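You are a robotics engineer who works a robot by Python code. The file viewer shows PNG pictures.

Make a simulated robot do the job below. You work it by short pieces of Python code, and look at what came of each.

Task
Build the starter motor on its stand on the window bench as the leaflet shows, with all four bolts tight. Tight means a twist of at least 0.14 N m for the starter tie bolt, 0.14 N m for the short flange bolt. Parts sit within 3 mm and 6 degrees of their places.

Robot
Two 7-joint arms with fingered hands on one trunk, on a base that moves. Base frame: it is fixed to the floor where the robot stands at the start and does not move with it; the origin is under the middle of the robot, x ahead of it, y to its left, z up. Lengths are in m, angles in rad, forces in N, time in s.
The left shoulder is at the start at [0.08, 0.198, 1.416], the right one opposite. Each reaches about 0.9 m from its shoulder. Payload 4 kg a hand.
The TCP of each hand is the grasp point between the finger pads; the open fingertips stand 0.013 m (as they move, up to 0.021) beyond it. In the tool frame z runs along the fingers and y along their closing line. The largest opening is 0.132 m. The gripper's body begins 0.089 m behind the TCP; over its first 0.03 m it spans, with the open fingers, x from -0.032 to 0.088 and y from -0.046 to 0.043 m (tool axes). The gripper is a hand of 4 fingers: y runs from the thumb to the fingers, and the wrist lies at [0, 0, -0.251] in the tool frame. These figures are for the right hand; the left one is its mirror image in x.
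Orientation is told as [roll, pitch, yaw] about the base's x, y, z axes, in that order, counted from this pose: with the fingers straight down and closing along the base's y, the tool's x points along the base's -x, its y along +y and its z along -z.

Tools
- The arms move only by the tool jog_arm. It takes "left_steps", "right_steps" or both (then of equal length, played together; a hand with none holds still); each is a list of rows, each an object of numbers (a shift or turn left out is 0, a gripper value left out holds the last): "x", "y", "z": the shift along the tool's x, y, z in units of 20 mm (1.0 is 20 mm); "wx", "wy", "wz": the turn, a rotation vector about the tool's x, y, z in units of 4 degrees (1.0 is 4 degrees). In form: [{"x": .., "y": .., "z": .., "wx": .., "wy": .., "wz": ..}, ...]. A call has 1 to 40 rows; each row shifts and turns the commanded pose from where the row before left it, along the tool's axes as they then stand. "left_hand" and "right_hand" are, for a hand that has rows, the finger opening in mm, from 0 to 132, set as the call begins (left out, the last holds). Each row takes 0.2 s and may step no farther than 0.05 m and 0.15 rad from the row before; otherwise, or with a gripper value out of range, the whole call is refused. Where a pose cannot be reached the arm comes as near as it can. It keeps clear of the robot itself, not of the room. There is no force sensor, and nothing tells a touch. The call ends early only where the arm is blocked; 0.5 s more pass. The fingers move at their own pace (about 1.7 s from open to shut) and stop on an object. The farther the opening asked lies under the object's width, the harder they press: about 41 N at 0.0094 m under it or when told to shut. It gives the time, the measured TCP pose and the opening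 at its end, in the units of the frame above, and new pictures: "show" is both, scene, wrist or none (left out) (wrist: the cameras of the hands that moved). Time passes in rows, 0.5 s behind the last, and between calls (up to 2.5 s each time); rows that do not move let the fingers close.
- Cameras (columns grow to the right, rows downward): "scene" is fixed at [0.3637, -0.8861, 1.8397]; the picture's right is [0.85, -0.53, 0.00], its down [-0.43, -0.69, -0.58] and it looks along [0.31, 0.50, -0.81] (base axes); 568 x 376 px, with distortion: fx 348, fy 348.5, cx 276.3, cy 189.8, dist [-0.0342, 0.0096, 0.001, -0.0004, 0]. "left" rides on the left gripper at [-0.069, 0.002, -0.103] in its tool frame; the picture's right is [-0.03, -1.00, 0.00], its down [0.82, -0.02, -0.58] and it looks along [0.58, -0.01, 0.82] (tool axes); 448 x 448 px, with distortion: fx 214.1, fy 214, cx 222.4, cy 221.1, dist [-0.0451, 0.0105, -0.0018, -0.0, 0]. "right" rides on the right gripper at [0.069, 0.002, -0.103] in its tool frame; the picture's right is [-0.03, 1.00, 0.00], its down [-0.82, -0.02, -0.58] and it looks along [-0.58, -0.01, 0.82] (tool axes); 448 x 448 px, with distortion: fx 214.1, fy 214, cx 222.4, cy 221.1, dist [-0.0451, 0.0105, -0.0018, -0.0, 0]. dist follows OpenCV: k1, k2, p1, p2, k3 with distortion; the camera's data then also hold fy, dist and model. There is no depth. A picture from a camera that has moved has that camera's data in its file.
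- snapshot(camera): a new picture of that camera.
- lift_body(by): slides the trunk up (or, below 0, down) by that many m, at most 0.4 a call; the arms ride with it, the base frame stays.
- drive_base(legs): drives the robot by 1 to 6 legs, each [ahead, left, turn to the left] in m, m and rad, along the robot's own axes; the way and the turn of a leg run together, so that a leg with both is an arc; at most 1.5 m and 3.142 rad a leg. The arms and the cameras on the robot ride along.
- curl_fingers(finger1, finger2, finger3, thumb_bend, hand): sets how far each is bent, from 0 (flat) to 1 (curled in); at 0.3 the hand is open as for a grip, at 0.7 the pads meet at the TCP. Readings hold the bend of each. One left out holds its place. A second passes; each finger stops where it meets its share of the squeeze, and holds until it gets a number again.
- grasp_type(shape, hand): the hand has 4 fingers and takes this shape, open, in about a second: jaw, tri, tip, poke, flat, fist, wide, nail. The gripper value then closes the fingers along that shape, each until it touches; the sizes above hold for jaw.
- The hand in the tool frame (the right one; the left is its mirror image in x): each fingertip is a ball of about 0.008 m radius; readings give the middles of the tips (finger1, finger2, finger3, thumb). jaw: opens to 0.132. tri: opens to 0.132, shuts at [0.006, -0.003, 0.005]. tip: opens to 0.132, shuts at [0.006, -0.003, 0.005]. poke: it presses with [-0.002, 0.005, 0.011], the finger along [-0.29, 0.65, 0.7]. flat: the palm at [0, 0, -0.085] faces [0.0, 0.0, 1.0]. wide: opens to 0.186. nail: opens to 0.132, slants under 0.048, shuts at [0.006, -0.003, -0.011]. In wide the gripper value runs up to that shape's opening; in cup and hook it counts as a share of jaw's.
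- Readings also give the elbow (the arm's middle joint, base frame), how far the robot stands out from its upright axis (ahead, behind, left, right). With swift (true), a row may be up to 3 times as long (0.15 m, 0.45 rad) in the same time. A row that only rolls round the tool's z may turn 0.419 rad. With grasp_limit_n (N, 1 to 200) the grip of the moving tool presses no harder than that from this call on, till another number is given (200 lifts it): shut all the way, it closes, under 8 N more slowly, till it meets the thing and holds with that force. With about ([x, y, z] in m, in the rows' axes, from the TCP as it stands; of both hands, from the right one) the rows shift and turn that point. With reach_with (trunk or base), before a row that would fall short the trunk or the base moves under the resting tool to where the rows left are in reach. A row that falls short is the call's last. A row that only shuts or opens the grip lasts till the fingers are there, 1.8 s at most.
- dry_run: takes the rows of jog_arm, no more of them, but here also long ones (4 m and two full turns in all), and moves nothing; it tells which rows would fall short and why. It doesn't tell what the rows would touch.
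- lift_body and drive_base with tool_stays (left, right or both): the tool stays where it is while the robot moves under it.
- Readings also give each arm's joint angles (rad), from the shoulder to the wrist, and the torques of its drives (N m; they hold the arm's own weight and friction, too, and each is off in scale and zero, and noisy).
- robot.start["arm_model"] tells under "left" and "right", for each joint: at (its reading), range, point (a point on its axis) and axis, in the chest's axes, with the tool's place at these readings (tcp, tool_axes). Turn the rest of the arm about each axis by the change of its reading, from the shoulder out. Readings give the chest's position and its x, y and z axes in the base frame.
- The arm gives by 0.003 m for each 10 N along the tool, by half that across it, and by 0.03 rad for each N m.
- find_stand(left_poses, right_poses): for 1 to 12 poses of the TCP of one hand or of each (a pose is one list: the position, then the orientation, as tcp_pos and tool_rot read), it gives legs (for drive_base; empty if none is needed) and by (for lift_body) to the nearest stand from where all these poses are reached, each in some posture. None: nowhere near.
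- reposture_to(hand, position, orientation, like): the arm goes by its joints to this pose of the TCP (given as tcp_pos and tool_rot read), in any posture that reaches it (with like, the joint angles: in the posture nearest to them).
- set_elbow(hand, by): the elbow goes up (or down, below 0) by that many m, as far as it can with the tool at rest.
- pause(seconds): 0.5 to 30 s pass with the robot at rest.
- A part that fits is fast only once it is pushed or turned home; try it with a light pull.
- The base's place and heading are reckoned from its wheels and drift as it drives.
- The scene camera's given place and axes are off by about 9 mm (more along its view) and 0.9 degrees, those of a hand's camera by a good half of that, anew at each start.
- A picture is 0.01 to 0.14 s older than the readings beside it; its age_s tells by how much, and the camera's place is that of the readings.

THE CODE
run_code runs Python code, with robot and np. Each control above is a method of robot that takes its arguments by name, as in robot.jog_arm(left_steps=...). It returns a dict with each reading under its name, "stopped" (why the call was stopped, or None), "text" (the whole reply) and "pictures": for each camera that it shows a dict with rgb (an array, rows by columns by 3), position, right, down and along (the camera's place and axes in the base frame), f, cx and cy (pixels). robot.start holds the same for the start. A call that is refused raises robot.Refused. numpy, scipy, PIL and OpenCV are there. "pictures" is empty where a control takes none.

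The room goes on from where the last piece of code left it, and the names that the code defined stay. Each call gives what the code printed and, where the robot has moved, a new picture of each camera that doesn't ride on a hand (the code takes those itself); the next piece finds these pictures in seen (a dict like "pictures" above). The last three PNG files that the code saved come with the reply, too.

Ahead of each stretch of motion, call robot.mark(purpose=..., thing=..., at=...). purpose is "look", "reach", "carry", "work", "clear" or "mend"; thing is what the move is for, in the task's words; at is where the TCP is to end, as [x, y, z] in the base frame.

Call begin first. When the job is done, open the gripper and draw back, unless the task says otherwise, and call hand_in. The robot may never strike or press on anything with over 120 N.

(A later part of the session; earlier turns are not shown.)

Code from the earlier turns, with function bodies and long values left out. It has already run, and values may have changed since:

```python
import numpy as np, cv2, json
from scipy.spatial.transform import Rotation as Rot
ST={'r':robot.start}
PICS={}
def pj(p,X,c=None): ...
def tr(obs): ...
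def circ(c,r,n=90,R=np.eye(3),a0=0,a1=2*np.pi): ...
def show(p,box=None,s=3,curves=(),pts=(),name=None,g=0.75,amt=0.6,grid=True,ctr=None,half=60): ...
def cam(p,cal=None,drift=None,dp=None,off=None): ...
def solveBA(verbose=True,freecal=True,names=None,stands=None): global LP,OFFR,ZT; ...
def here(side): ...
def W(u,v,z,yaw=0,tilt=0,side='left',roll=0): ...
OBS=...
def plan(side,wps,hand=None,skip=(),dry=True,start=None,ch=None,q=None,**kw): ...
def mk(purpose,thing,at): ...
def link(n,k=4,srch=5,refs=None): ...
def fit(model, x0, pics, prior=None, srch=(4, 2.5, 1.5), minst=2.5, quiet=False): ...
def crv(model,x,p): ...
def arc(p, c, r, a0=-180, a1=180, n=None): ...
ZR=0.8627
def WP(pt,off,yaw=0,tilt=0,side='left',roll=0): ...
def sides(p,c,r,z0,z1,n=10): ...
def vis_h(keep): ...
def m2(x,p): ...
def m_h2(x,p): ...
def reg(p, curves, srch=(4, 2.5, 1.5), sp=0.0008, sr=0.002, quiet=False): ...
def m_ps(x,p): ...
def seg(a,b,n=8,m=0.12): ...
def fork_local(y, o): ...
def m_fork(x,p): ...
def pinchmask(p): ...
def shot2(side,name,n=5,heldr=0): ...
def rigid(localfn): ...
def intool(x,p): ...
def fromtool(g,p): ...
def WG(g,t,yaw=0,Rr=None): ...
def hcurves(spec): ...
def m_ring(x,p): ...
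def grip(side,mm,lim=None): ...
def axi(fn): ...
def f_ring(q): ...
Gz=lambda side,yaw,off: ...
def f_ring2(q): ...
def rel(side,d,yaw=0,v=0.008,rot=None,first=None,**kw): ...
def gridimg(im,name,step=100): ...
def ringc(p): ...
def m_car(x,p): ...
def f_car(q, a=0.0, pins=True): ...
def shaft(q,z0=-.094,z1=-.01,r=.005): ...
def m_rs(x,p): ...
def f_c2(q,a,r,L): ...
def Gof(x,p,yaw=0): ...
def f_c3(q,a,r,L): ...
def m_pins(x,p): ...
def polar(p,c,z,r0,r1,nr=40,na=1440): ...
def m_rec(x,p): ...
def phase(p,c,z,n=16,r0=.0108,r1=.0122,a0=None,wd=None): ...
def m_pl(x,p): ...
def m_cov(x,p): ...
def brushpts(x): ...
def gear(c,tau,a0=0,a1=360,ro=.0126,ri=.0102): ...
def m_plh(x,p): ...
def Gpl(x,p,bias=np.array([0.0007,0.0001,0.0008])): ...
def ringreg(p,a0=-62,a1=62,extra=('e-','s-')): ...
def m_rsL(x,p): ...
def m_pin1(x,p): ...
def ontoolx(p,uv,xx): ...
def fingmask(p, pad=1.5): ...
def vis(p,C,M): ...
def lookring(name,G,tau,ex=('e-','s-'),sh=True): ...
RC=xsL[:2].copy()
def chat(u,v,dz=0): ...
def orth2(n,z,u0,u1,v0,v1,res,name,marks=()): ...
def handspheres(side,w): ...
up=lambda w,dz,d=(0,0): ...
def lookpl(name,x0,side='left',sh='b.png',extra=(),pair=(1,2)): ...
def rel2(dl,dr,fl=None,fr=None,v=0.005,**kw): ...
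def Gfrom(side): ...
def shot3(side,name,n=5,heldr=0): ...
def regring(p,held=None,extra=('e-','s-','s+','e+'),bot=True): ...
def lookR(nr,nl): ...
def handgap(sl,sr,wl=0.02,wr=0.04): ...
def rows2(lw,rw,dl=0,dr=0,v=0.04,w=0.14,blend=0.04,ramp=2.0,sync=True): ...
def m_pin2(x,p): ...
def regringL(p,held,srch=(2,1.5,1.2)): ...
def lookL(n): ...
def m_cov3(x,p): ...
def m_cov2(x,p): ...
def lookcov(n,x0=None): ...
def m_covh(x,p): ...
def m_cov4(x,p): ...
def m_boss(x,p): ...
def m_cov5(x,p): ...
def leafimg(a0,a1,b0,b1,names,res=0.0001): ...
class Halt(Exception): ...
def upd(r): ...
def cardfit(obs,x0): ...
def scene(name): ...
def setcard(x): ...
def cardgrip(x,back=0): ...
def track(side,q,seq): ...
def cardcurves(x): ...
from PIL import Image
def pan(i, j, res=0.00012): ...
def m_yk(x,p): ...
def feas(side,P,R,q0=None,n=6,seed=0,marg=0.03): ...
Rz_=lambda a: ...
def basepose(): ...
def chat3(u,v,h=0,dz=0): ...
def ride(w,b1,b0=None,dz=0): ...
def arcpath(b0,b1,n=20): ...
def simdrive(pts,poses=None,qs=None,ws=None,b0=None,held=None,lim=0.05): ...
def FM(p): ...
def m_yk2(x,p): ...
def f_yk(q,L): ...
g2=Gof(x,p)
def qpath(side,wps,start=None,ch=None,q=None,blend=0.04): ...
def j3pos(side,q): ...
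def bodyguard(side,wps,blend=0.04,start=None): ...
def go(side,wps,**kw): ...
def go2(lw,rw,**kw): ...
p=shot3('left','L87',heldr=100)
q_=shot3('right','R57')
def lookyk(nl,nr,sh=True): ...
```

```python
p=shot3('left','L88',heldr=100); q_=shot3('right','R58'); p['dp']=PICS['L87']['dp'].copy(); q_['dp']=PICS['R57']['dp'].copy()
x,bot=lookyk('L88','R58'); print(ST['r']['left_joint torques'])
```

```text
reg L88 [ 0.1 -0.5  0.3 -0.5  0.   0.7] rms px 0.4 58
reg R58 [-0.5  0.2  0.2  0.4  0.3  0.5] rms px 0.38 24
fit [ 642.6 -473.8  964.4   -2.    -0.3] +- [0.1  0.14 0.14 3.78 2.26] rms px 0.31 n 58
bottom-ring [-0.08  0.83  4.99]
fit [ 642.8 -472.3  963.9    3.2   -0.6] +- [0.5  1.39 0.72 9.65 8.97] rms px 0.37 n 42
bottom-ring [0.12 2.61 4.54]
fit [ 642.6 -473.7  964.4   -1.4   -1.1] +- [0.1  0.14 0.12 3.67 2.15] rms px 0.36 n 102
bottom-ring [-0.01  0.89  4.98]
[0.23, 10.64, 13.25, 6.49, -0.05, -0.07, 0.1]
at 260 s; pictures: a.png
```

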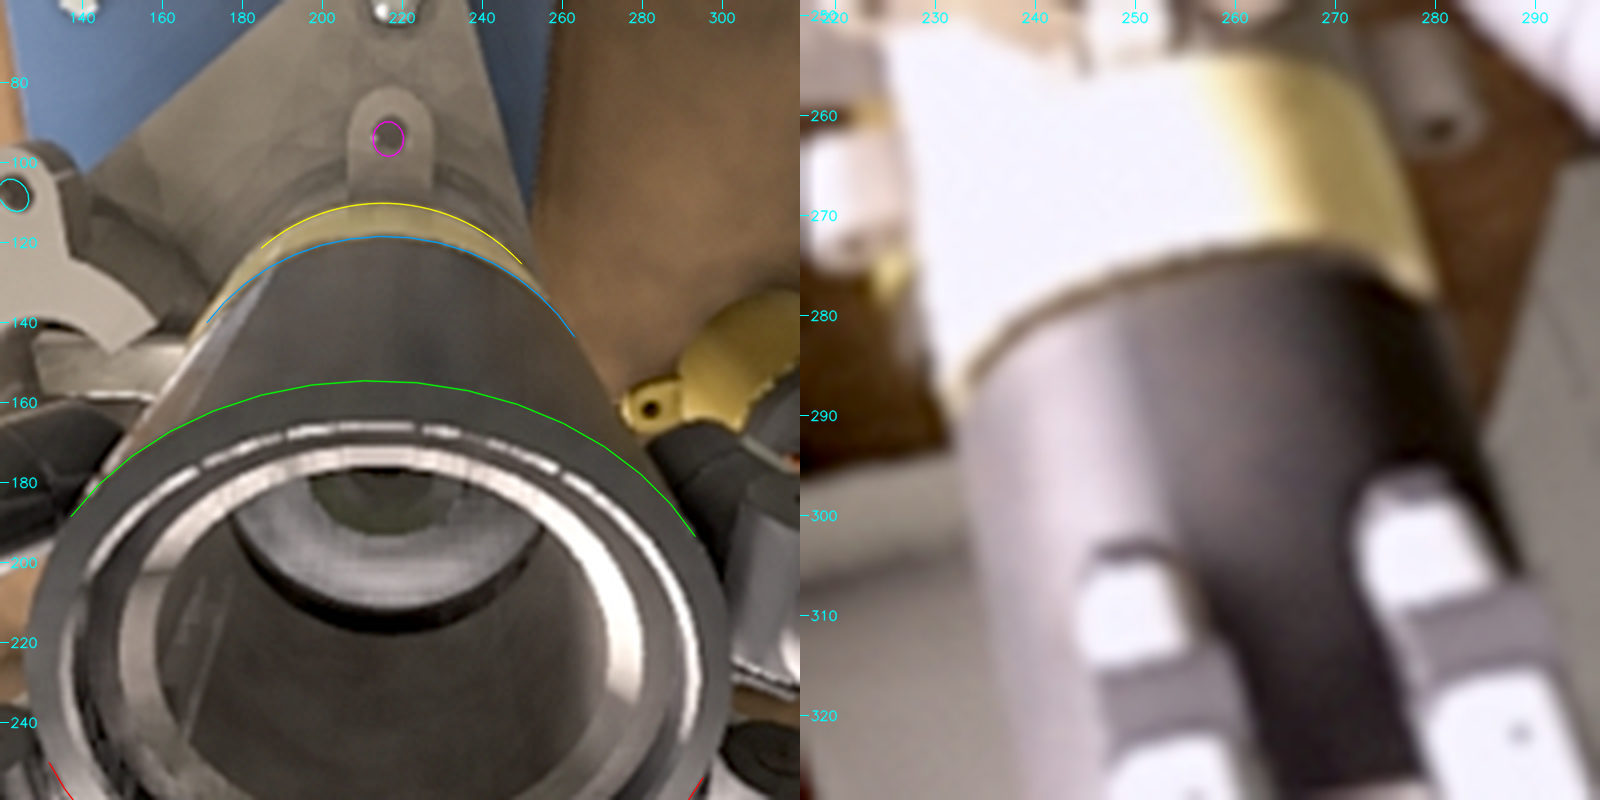

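```python
rel('left',[0,-0.001,-0.0062],first=[0,-0.001,-0.0005],v=0.002)
```

```text
left 6 rows; at [ 0.6434 -0.4753  0.9388] err mm [ 0.6 -0.5  1.7] deg [-0.16 -0.08 -0.04] grip 0.0589 q [-0.719, -0.297, 0.595, 1.623, 2.168, 2.477, 1.319] t 261.8
at 262 s; pictures: scene
```

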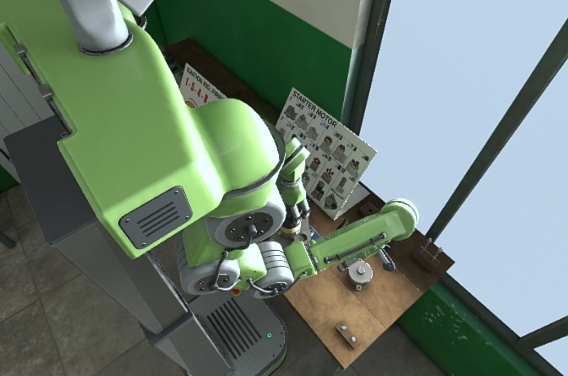

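```python
p=shot3('left','L89',heldr=100); q_=shot3('right','R59'); p['dp']=PICS['L88']['dp'].copy(); q_['dp']=PICS['R58']['dp'].copy()
x,bot=lookyk('L89','R59'); print(ST['r']['left_joint torques'], Gof(x,p)[0])
```

```text
reg L89 [-0.8 -0.1 -0.  -0.2  0.4  0.6] rms px 0.37 61
reg R59 [-0.4  0.3  0.2  0.4  0.2  0.4] rms px 0.44 24
fit [ 642.5 -475.3  959.8   -3.1   -0.2] +- [0.1  0.15 0.12 3.73 2.08] rms px 0.26 n 56
bottom-ring [-0.18 -0.74  0.38]
fit [ 642.6 -473.8  959.5    3.2   -2.6] +- [0.46 1.47 0.75 9.51 8.63] rms px 0.35 n 47
bottom-ring [-0.01  1.11  0.13]
fit [ 642.5 -475.2  959.9   -3.2   -0.5] +- [0.1  0.14 0.11 3.62 2.02] rms px 0.35 n 103
bottom-ring [-0.19 -0.7   0.46]
[-0.16, 8.94, 12.07, 5.58, 0.23, 0.14, 0.07] [ 0.     -0.0002 -0.0211]
at 262 s; pictures: a.png
```

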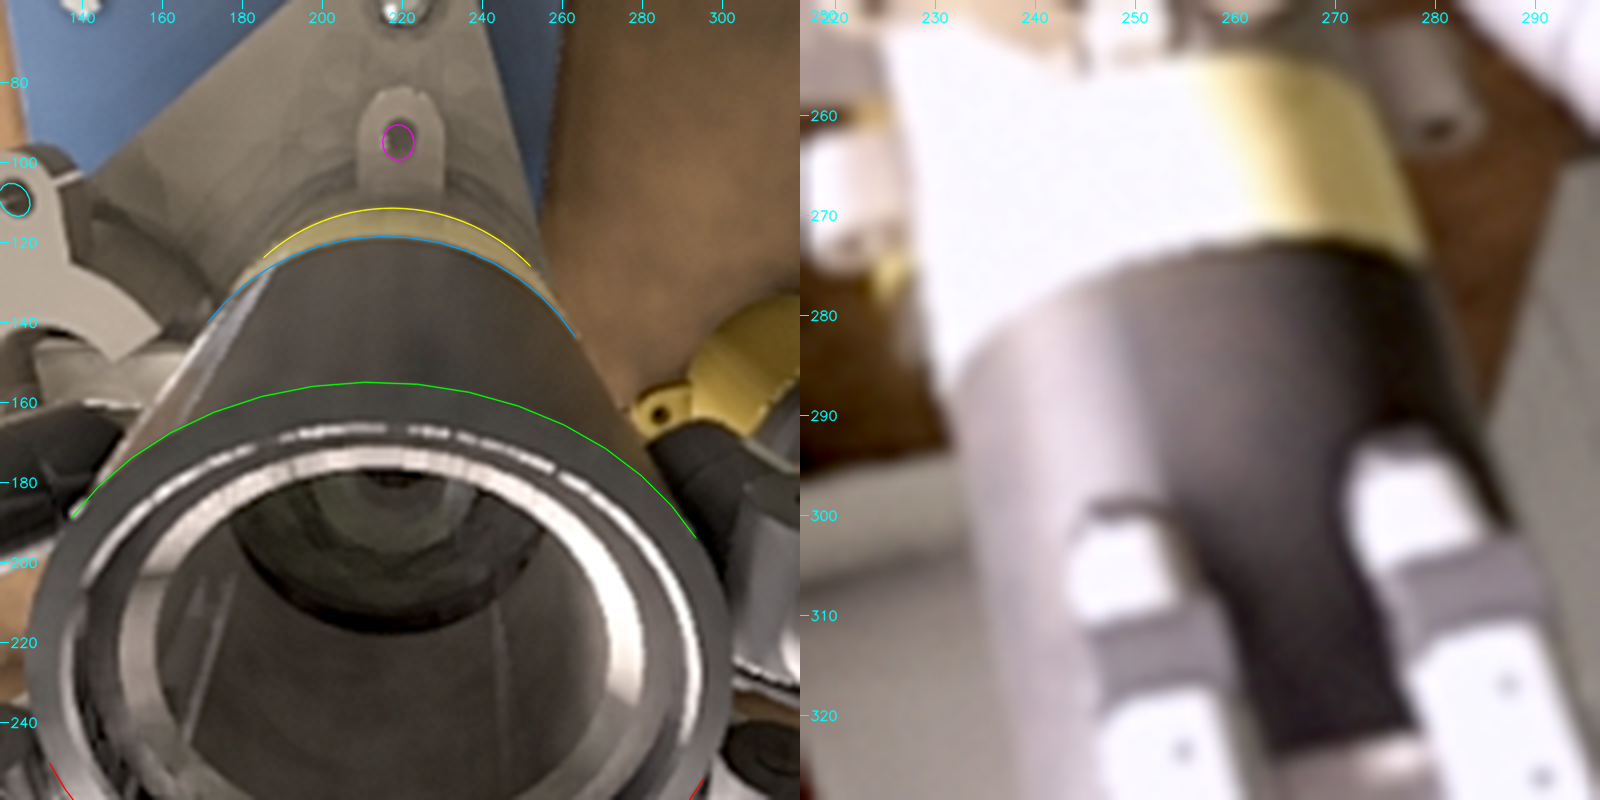

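```python
xYk=x.copy()
Ar=np.array([0.932,-0.669,0.83])
def whosees(X,maxd=0.45):
    out=[]
    for n,p in PICS.items():
        c=cam(p); uv=pj(p,X)[0]; d=X-c[0]; H,W_=p['rgb'].shape[:2]
        if p['side']!='scene' and 10<uv[0]<W_-10 and 10<uv[1]<H-10 and d@c[1][:,2]>0.3*np.linalg.norm(d) and np.linalg.norm(d)<maxd:
            m=FM(p)[int(uv[1]),int(uv[0])] if 'tips' in p else 0
            out.append((n,uv.round().tolist(),round(np.linalg.norm(d),2),c[0].round(2).tolist(),int(m)))
    return out
o=whosees(Ar); print(*o,sep='\n')
```

```text
('R3', [89.0, 268.0], np.float64(0.44), [0.59, -0.79, 1.08], 255)
('R4', [88.0, 266.0], np.float64(0.44), [0.59, -0.78, 1.09], 255)
('R5', [88.0, 266.0], np.float64(0.44), [0.59, -0.78, 1.09], 255)
('R6', [88.0, 266.0], np.float64(0.44), [0.59, -0.78, 1.09], 255)
('L21', [434.0, 307.0], np.float64(0.41), [0.64, -0.43, 0.99], 255)
('R7', [88.0, 266.0], np.float64(0.44), [0.59, -0.78, 1.09], 255)
('R8', [88.0, 266.0], np.float64(0.44), [0.59, -0.78, 1.09], 255)
('R9', [94.0, 397.0], np.float64(0.42), [0.54, -0.79, 0.92], 255)
('R10', [76.0, 436.0], np.float64(0.41), [0.54, -0.79, 0.88], 255)
('R11', [107.0, 345.0], np.float64(0.44), [0.57, -0.47, 1.0], 255)
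('R12', [105.0, 348.0], np.float64(0.44), [0.57, -0.47, 0.99], 255)
('R13', [105.0, 352.0], np.float64(0.44), [0.57, -0.47, 0.98], 255)
('R14', [149.0, 264.0], np.float64(0.33), [0.68, -0.64, 1.05], 0)
('R15', [209.0, 45.0], np.float64(0.16), [0.93, -0.65, 0.98], 0)
('R16', [211.0, 44.0], np.float64(0.13), [0.93, -0.66, 0.96], 0)
('R17', [206.0, 39.0], np.float64(0.13), [0.93, -0.66, 0.96], 0)
('R18', [210.0, 48.0], np.float64(0.17), [0.93, -0.65, 1.0], 0)
('L35', [101.0, 330.0], np.float64(0.44), [0.58, -0.47, 1.01], 255)
('L47', [74.0, 352.0], np.float64(0.43), [0.59, -0.48, 1.0], 255)
('L48', [62.0, 354.0], np.float64(0.42), [0.58, -0.48, 0.98], 255)
('L49', [61.0, 356.0], np.float64(0.42), [0.58, -0.48, 0.98], 255)
('L50', [61.0, 356.0], np.float64(0.42), [0.59, -0.48, 0.98], 255)
('L51', [61.0, 355.0], np.float64(0.42), [0.59, -0.48, 0.98], 255)
('L63', [305.0, 317.0], np.float64(0.44), [0.61, -0.41, 0.98], 255)
('L64', [308.0, 323.0], np.float64(0.44), [0.61, -0.41, 0.97], 255)
('L65', [308.0, 324.0], np.float64(0.44), [0.61, -0.41, 0.97], 255)
('L66', [308.0, 324.0], np.float64(0.44), [0.61, -0.41, 0.97], 0)
('L71', [340.0, 344.0], np.float64(0.43), [0.62, -0.41, 0.99], 255)
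('L72', [352.0, 375.0], np.float64(0.42), [0.63, -0.41, 0.98], 255)
('L73', [347.0, 362.0], np.float64(0.43), [0.63, -0.41, 1.0], 255)
('L89', [102.0, 317.0], np.float64(0.45), [0.58, -0.47, 1.03], 0)
at 262 s; pictures: none, as the robot has not moved
```

```python
ims=[show(PICS['R14'],ctr=Ar,half=50,s=7),show(PICS['R18'],ctr=[0.932,-0.669,0.85],half=70,s=5),show(PICS['L89'],ctr=Ar,half=50,s=7)]
Image.fromarray(np.hstack(ims)).save('a.png')
ims=[show(PICS[n],ctr=Ar,half=50,s=7) for n in ('R11','R9','L66')]
Image.fromarray(np.hstack(ims)).save('b.png')
ims=[pan(1,2,0.00008)[:330,400:],]
Image.fromarray(ims[0]).resize((ims[0].shape[1]*2,ims[0].shape[0]*2),Image.BICUBIC).save('c.png')
```

```text
at 262 s; pictures: c.png
```

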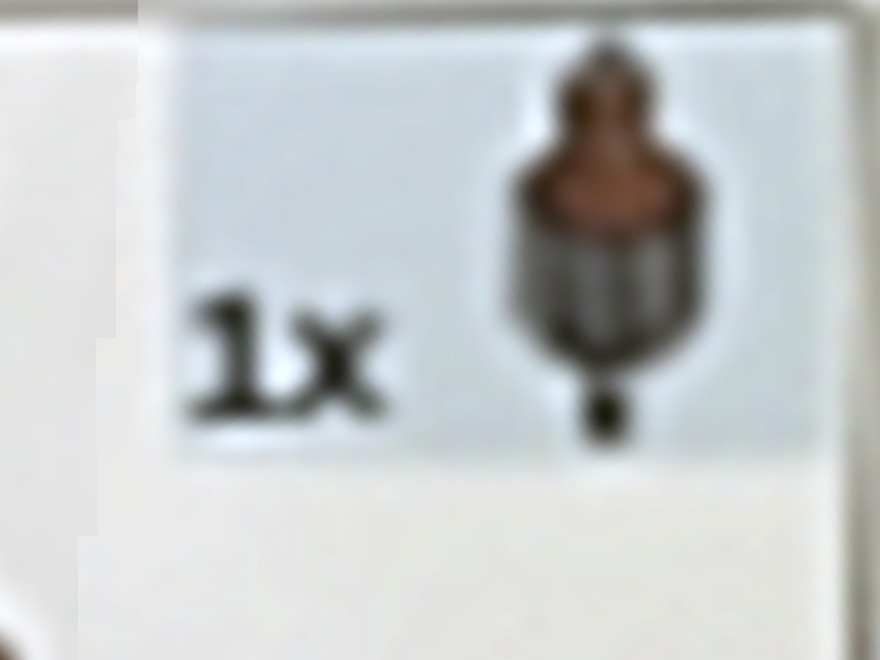

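View a.png

```text
The path a.png is not an absolute path, it should start with `/`. Maybe you meant /a.png?
```

```python
import os; print(os.getcwd())
ims=[show(PICS['R14'],ctr=Ar,half=50,s=7),show(PICS['R18'],ctr=[0.932,-0.669,0.85],half=70,s=5),show(PICS['L89'],ctr=Ar,half=50,s=7)]
Image.fromarray(np.hstack(ims)).resize((1680,560),Image.LANCZOS).save('a.png')
ims=[show(PICS[n],ctr=Ar,half=50,s=6) for n in ('R11','R9','L66')]
Image.fromarray(np.hstack(ims)).save('b.png')
```

```text
/workdir/runs/start0
at 262 s; pictures: a.png, b.png
```

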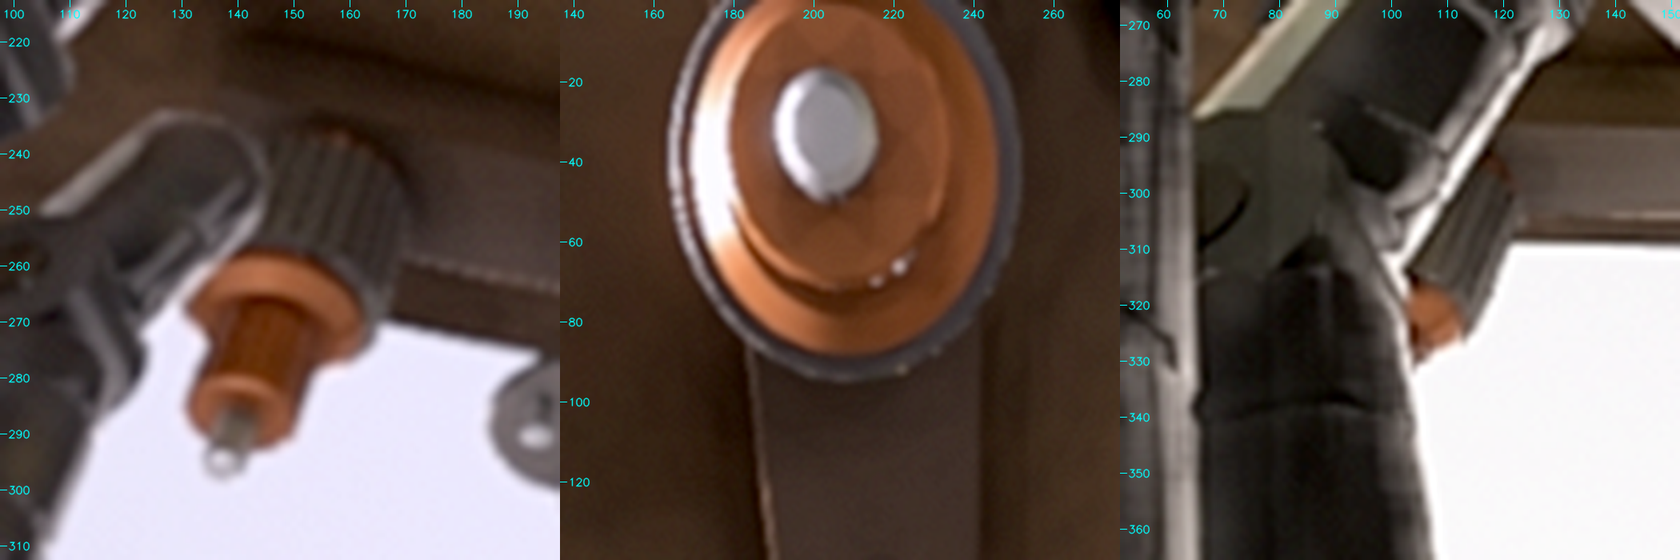

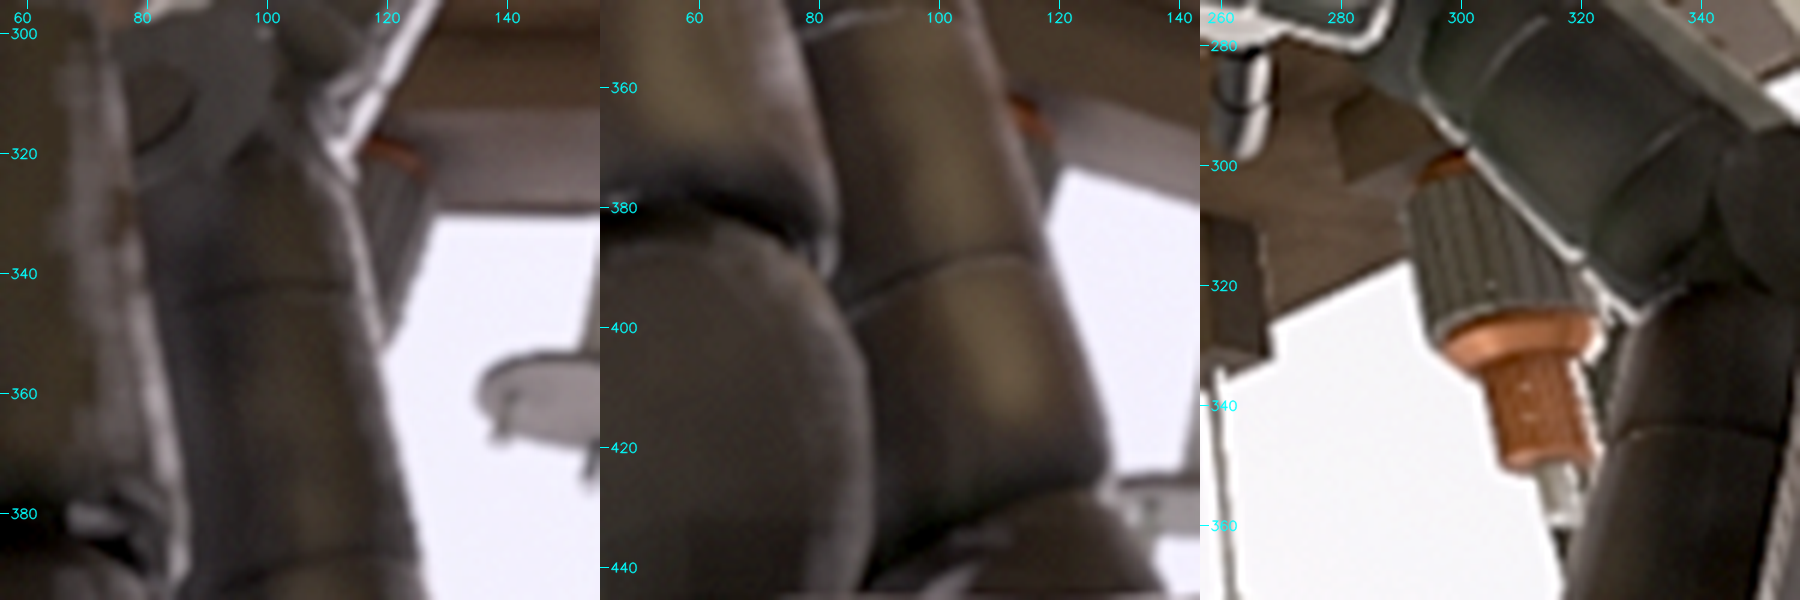

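```python
print(tr([(PICS['R14'],(137.3,294.3)),(PICS['R18'],(203,33))]))
def m_ar(x,p):
    c=x[:2]; zt,rs,zc,rc,zw,rw,zk,rk,zb=x[2:]
    if p['name'] in ('R18','R15'):
        C=[arc(p,[*c,zt-0.001],rs,-180,180,24),arc(p,[*c,zc],rc,-180,180,40),arc(p,[*c,zk],rk,-180,180,60)]
    else:
        C=[arc(p,[*c,zt],rs,120,240,8),arc(p,[*c,zc],rc,-70,70,12),arc(p,[*c,zw],rc,-60,60,12),arc(p,[*c,zk],rw,-60,60,12),arc(p,[*c,zb],rk,-60,60,12)]+sides(p,c,rc,zw+0.009,zc-0.002,6)+sides(p,c,rk,zb+0.004,zk-0.002,8)
    return [vis(p,k,FM(p)) if p['name']!='L66' else k for k in C]
x0=[0.932,-0.669,0.881,0.005,0.869,0.012,0.843,0.0225,0.835,0.024,0.793]
ims=[show(PICS['R14'],ctr=Ar,half=45,s=7,curves=crv(m_ar,np.array(x0),PICS['R14'])),show(PICS['R18'],ctr=[0.932,-0.669,0.85],half=63,s=5,curves=crv(m_ar,np.array(x0),PICS['R18'])),show(PICS['L66'],ctr=Ar,half=45,s=7,curves=crv(m_ar,np.array(x0),PICS['L66']))]
Image.fromarray(np.hstack(ims)).save('a.png')
```

```text
(array([ 0.9325, -0.6696,  0.8822]), [[np.float64(0.0), np.float64(0.0)], [np.float64(-0.0), np.float64(-0.1)]])
at 262 s; pictures: a.png
```

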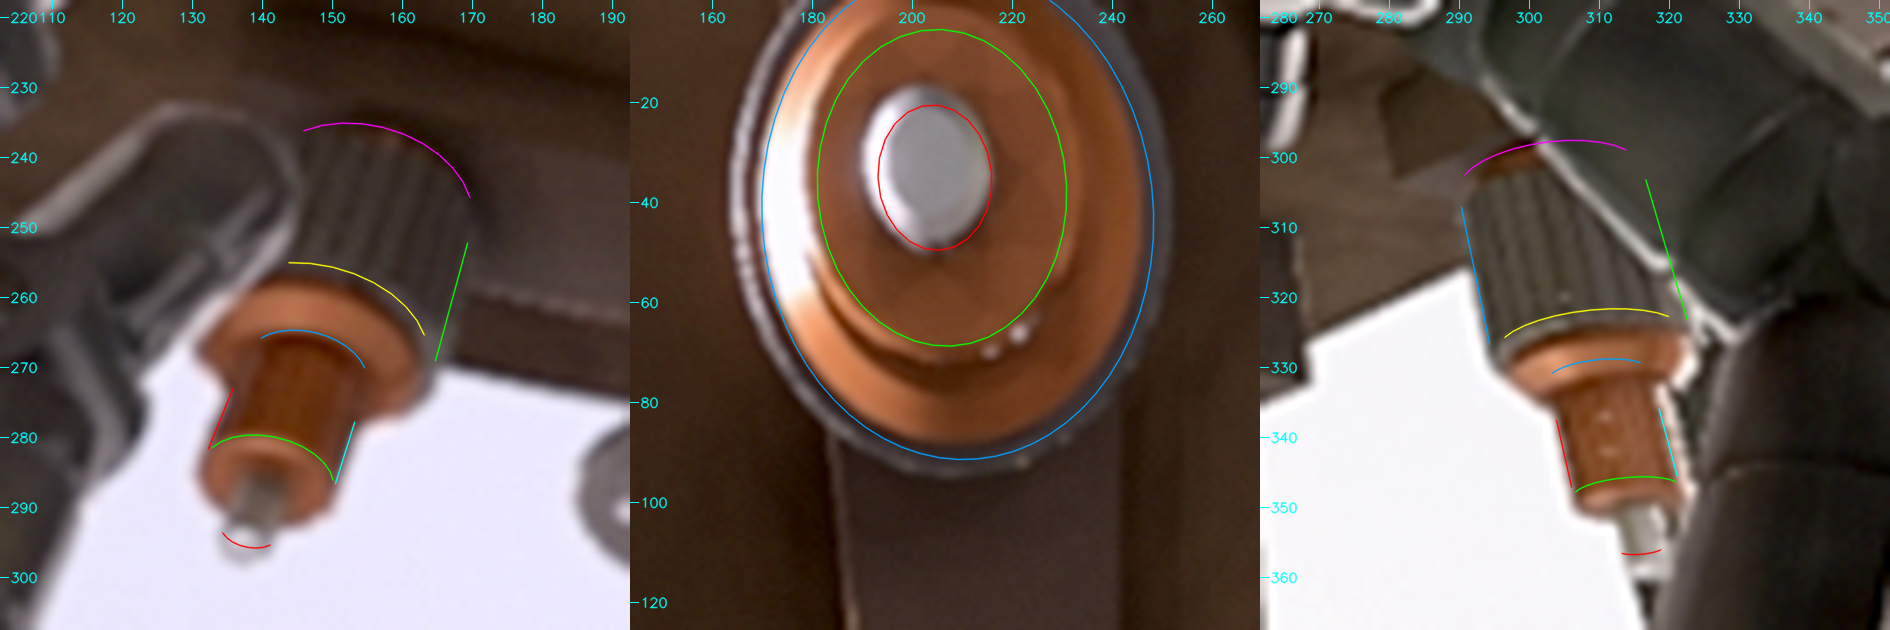

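```python
x0=[0.9323,-0.6692,0.8825,0.005,0.8705,0.013,0.8465,0.0225,0.8385,0.0255,0.797]
xA=fit(m_ar,x0,[PICS[n] for n in ('R14','R18','L66','R15')],prior=[0.002]*11,srch=(2,1.5,1.2))
ims=[show(PICS['R14'],ctr=Ar,half=45,s=7,curves=crv(m_ar,xA,PICS['R14'])),show(PICS['R18'],ctr=[0.932,-0.669,0.85],half=63,s=5,curves=crv(m_ar,xA,PICS['R18'])),show(PICS['L66'],ctr=Ar,half=45,s=7,curves=crv(m_ar,xA,PICS['L66']))]
Image.fromarray(np.hstack(ims)).save('a.png')
# yoke inner profile
p=PICS['L89']
cs=[circ([*xYk[:2],xYk[2]-dz],r) for r,dz in ((0.0345,0),(0.033,0.0015),(0.030,0.005),(0.027,0.008))]
show(p,box=(115,140,315,310),s=5,name='b.png',curves=cs)
```

```text
fit [ 931.7 -669.   884.3    4.5  870.6   13.2  845.6   18.3  837.4   25.8  799.3] +- [0.05 0.06 0.41 0.07 0.29 0.06 0.41 0.68 0.52 0.1  0.6 ] rms px 0.42 n 325
b.png L89 box (115, 140, 315, 310) s 5
at 262 s; pictures: a.png, b.png
```

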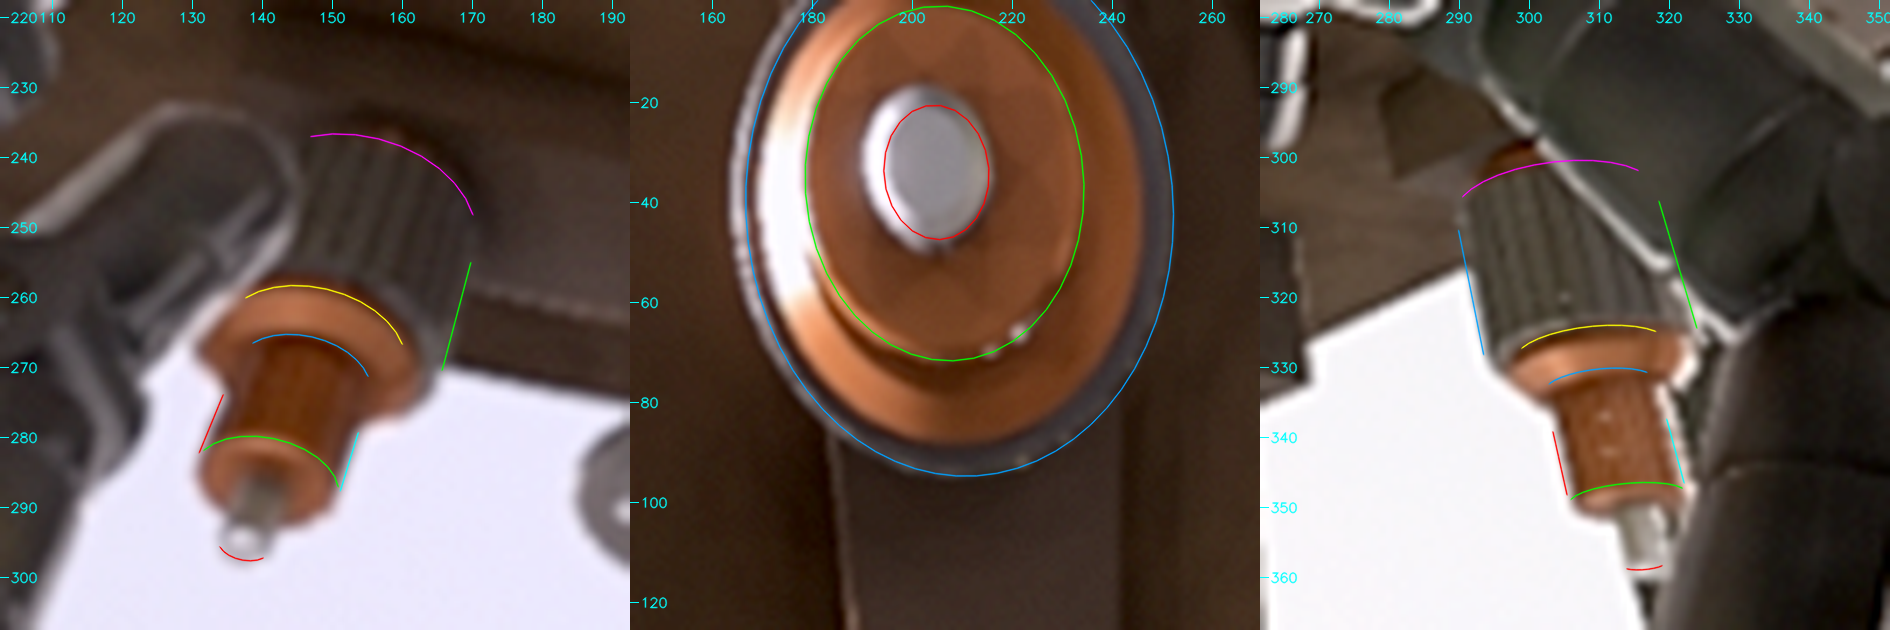

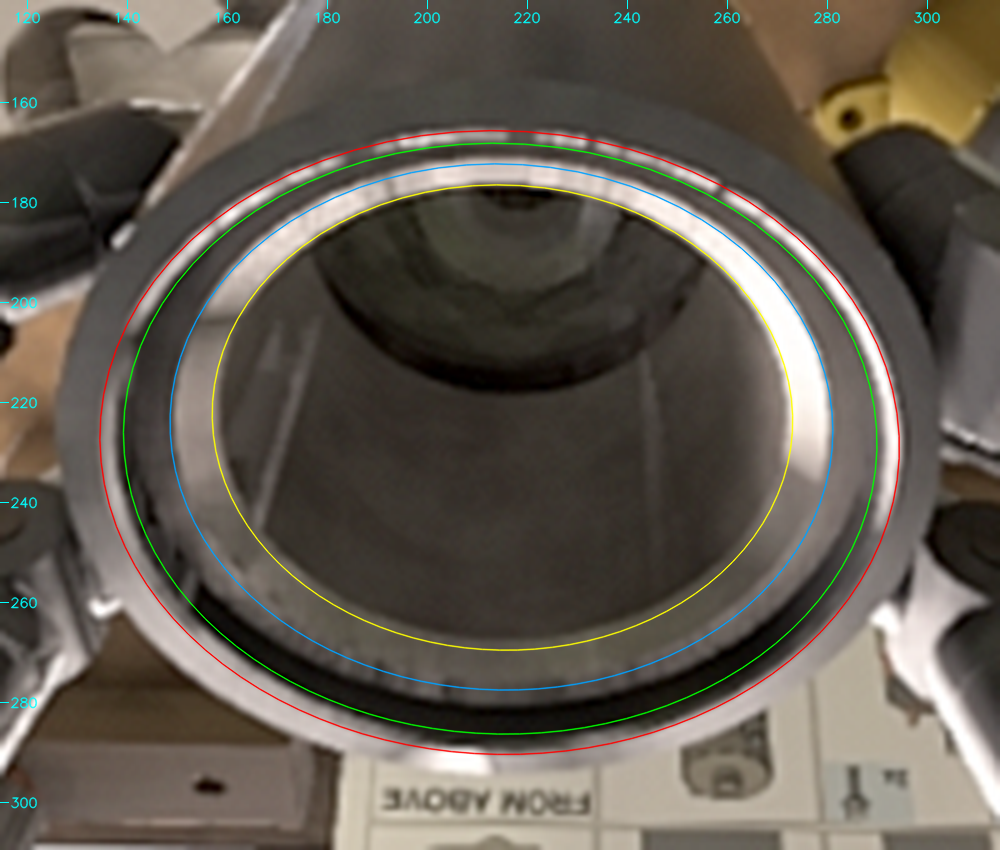

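```python
FR=np.array([-0.018,0,0.005]); FL=np.array([0.018,0,0.005])
OBS['motor']=('cyl',RC[0],RC[1],0.039,0.960)
OBS['armature']=('cyl',xA[0],xA[1],0.014,0.884); OBS['armcore']=('cyl',xA[0],xA[1],0.026,0.846)
hl=here('left'); hr=here('right')
lw=[up(hl,0.055),W(0.68,-0.42,1.0,yaw=-25,tilt=4),W(0.765,-0.325,0.99,yaw=-90,tilt=25)]
rw=[W(0.82,-0.68,0.945,yaw=35,tilt=5,side='right'),WP([xA[0]-0.004,xA[1],0.903],FR,yaw=0,side='right')]
ql=plan('left',lw,hand=92); qr=plan('right',rw,hand=58)
go2(lw,rw,lh=92,rh=58,test=True)
bC=np.array([0.19,-0.455,0]); print(ride(lw[-1],bC)[0])
simdrive([bC],{'left':lw[-1],'right':W(0.84,-0.6,0.99,side='right')},{'left':ql,'right':qr},{'left':0.092})
```

```text
left 15 rows; every row is in reach | close: {('hand', 'motor'): (0.009, 0)} of 26 | ik 0.0003 [ 0.1  -0.32  0.95  1.26  2.66  2.44 -0.9 ]
right 13 rows; every row is in reach | close: {('hand', 'armature'): (0.022, 23)} of 24 | ik 0.0003 [0.03 0.51 0.14 1.   2.47 2.02 0.87]
Traceback (most recent call last):
  File "code303", line 8, in <module>
    go2(lw,rw,lh=92,rh=58,test=True)
    ~~~^^^^^^^^^^^^^^^^^^^^^^^^^^^^^
  File "code289", line 8, in go2
    bodyguard('left',lw,kw.get('blend',0.04)); bodyguard('right',rw,kw.get('blend',0.04)); r=_go2(lw,rw,**kw)
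    ~~~~~~~~~^^^^^^^^^^^^^^^^^^^^^^^^^^^^^^^^
  File "code289", line 3, in bodyguard
    if X.min()<min(0.002,x0-0.002): raise Halt('guard: %s upper arm would near the trunk: x %.3f'%(side,X.min()))
                                    ^^^^^^^^^^^^^^^^^^^^^^^^^^^^^^^^^^^^^^^^^^^^^^^^^^^^^^^^^^^^^^^^^^^^^^^^^^^^^
Halt: guard: left upper arm would near the trunk: x 0.001
at 262 s; pictures: scene
```

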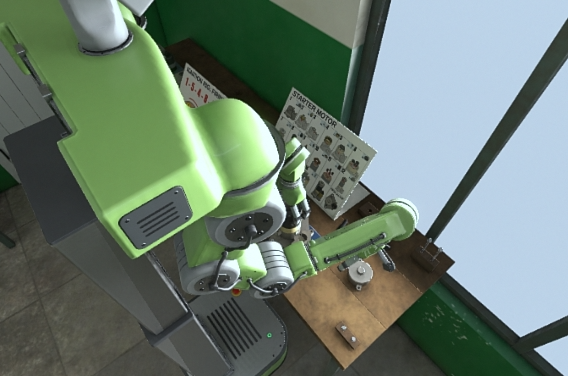

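```python
lw=[up(hl,0.052),W(0.73,-0.45,0.995,yaw=-35,tilt=2),W(0.765,-0.325,0.99,yaw=-90,tilt=25)]
ql=plan('left',lw,hand=92,blend=0.02); Q=qpath('left',lw,blend=0.02); print(min(j3pos('left',q)[0] for q in Q))
go2(lw,rw,lh=92,rh=58,test=True,blend=0.02)
bC=np.array([0.19,-0.455,0]); print(ride(lw[-1],bC)[0])
mk('clear','yoke',lw[-1][0])
grip('left',92)
```

```text
left 15 rows; every row is in reach | close: {('hand', 'motor'): (0.009, 0)} of 27 | ik 0.0003 [ 0.1  -0.33  0.96  1.25  2.66  2.44 -0.89]
0.016808841292893326
15 rows every row is in reach gap 0.11
[ 0.6457 -0.3253  0.99  ]
left tips [[-0.0178, 0.0541, 0.0049], [0.0185, 0.0538, 0.0053], [0.0178, -0.0535, 0.0047], [-0.0173, -0.0541, 0.0049]] bend [0.42, 0.42, 0.42, 0.44] grip 0.0895 t 263.4
at 263 s; pictures: scene
```

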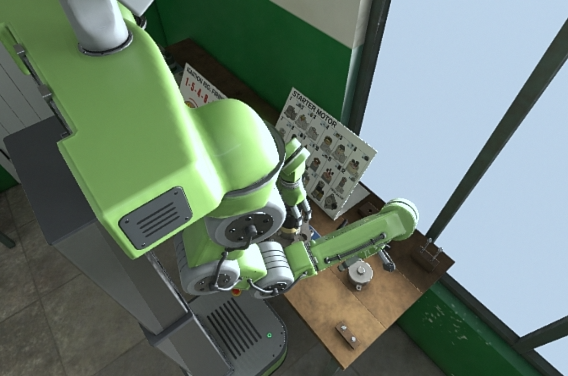

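```python
p=shot3('left','L90',heldr=100); q_=shot3('right','R60'); p['dp']=PICS['L89']['dp'].copy(); q_['dp']=PICS['R59']['dp'].copy()
x,bot=lookyk('L90','R60')
if abs(bot[2]-0.8914)<0.0012:
    xYk=x.copy()
    hl=here('left'); lw[0]=up(hl,0.052)
    mk('reach','armature',WP([xA[0],xA[1],0.8616],FR,side='right')[0])
    go2(lw,rw,rh=58,blend=0.02,v=0.04,w=0.15)
```

```text
reg L90 [-1.1 -0.5 -0.2 -0.2  0.5  0.4] rms px 0.36 60
reg R60 [-0.4  0.3  0.2  0.4  0.2  0.4] rms px 0.43 24
fit [ 643.1 -475.2  958.    -2.1    3.5] +- [0.15 0.16 0.43 3.74 2.28] rms px 0.29 n 38
bottom-ring [ 0.12 -0.61 -1.42]
fit [ 642.7 -473.1  959.1    2.9   -1.9] +- [0.47 1.59 0.81 9.5  8.57] rms px 0.32 n 44
bottom-ring [ 0.06  1.79 -0.26]
fit [ 642.6 -475.1  960.1   -3.8    0.1] +- [0.1  0.13 0.11 3.45 2.05] rms px 0.28 n 100
bottom-ring [-0.15 -0.63  0.65]
left 15 rows; at [ 0.7654 -0.3242  0.9889] err mm [ 0.4  0.8 -1.1] deg [-0.05  0.04 -0.04] grip 0.0895 q [0.101, -0.363, 1.049, 1.192, 2.674, 2.426, -0.89] t 266.8
right 15 rows; at [ 0.9101 -0.6705  0.9086] err mm [ 0.4 -1.5  0.6] deg [-0.13 -0.03  0.17] grip 0.0573 q [0.038, 0.487, 0.162, 1.033, 2.442, 2.068, 0.834] t 266.8
at 267 s; pictures: scene, a.png
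```

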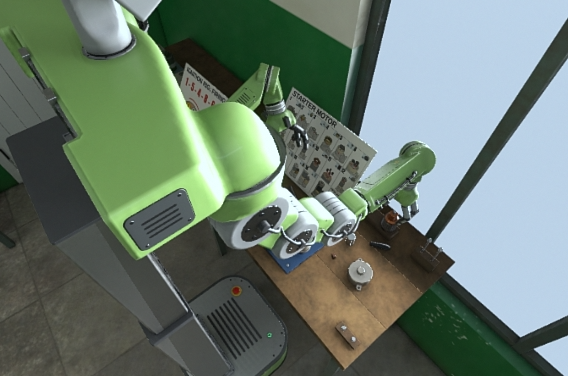

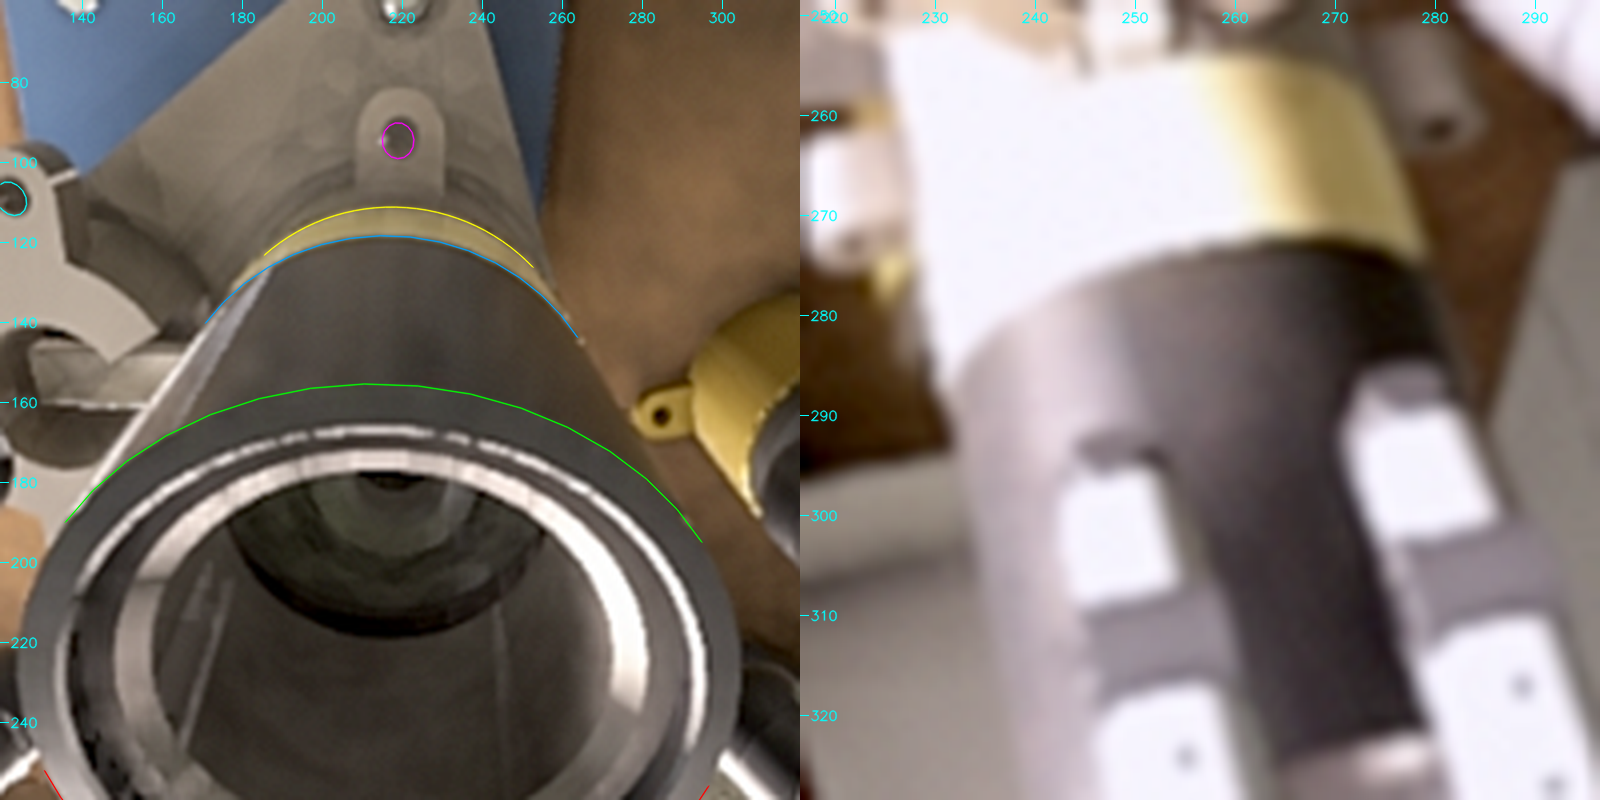

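```python
YC=np.array([0.6426,-0.4752,0.9598])
p=shot3('left','L91'); q_=shot3('right','R61')
print(link('R61'),link('L91')); solveBA(1,False,['R61','L91'],[])
def f_ar(q,mode=0):
    # origin: top of the commutator
    return [arc(q,[0,0,0.0125],0.005,-180,180,24),arc(q,[0,0,-0.0005],0.0132,-180,180,40),arc(q,[0,0,-0.033],0.0258,-180,180,60),arc(q,[0,0,-0.072],0.0258,-50,50,20)]
xa=np.array([xA[0],xA[1],0.8706,0,0])
a=show(q_,s=2.2,curves=crv(axi(f_ar),xa,q_)); b=show(p,s=2.2,curves=crv(axi(f_ar),xa,p)+[circ(YC,0.0382)])
Image.fromarray(a).save('a.png'); Image.fromarray(b).save('b.png')
```

```text
[('R14', 36, [-0.1, -0.2]), ('R2', 61, [-0.1, -0.2]), ('R1', 41, [-0.0, -0.2]), ('R3', 24, [0.2, -0.2])] [('L74', 39, [0.2, -0.1]), ('L75', 49, [0.1, -0.1]), ('L24', 34, [0.6, 0.1]), ('L28', 37, [0.4, -0.0])]
R61 [ 0.1 -0.5 -0.3  0.3 -0.1 -2.5]
L91 [-0.2  0.6  0.7 -0.4 -2.2  1. ]
at 267 s; pictures: a.png, b.png
```

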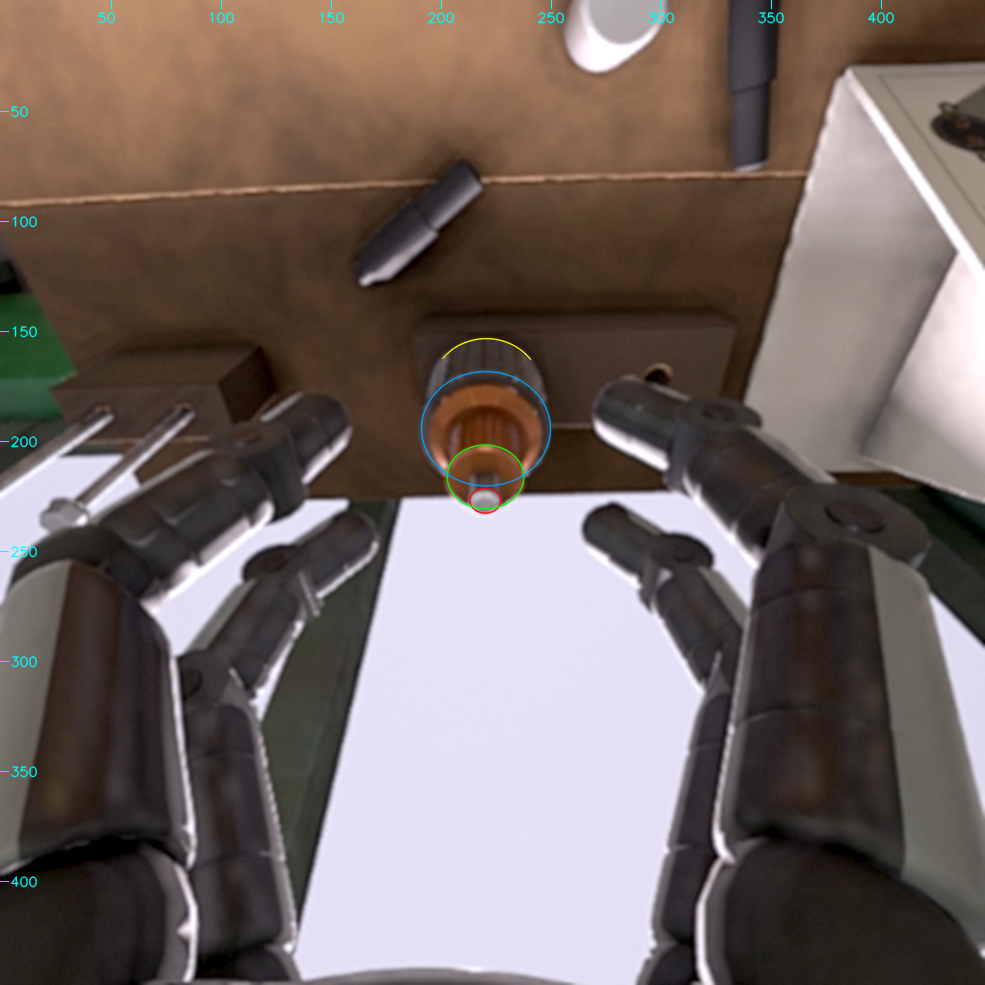

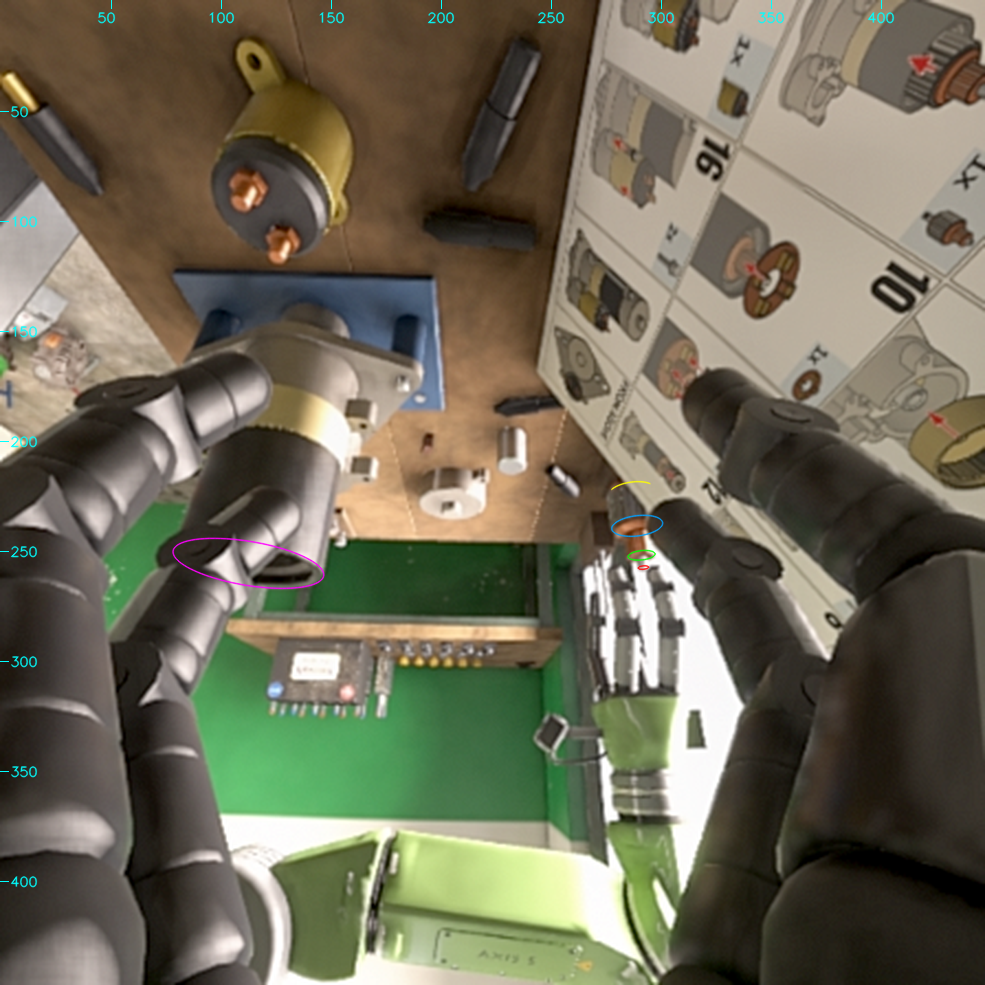

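```python
x=fit(axi(f_ar),xa,[q_],prior=[0.003,0.003,0.0005,0.004,0.004],srch=(2.5,1.5,1.2))
show(q_,ctr=x[:3],half=50,s=9,curves=crv(axi(f_ar),x,q_),name='a.png')
xa=x.copy()
tg=WP([x[0],x[1],0.8616],FR,side='right')
go('right',[up(tg,0.025),tg],v=0.015,blend=0.01)
```

```text
fit [ 931.5 -669.2  871.1   -1.1    1. ] +- [0.26 0.12 0.39 3.11 2.86] rms px 0.43 n 126
a.png R61 box (169, 167, 269, 267) s 9
right 5 rows; at [ 0.9126 -0.6675  0.8657] err mm [-1.   1.7 -0.9] deg [-0.1  -0.03 -0.32] grip 0.0573 q [0.031, 0.559, 0.059, 0.918, 2.548, 1.861, 0.956] t 268.2
at 268 s; pictures: scene, a.png
```

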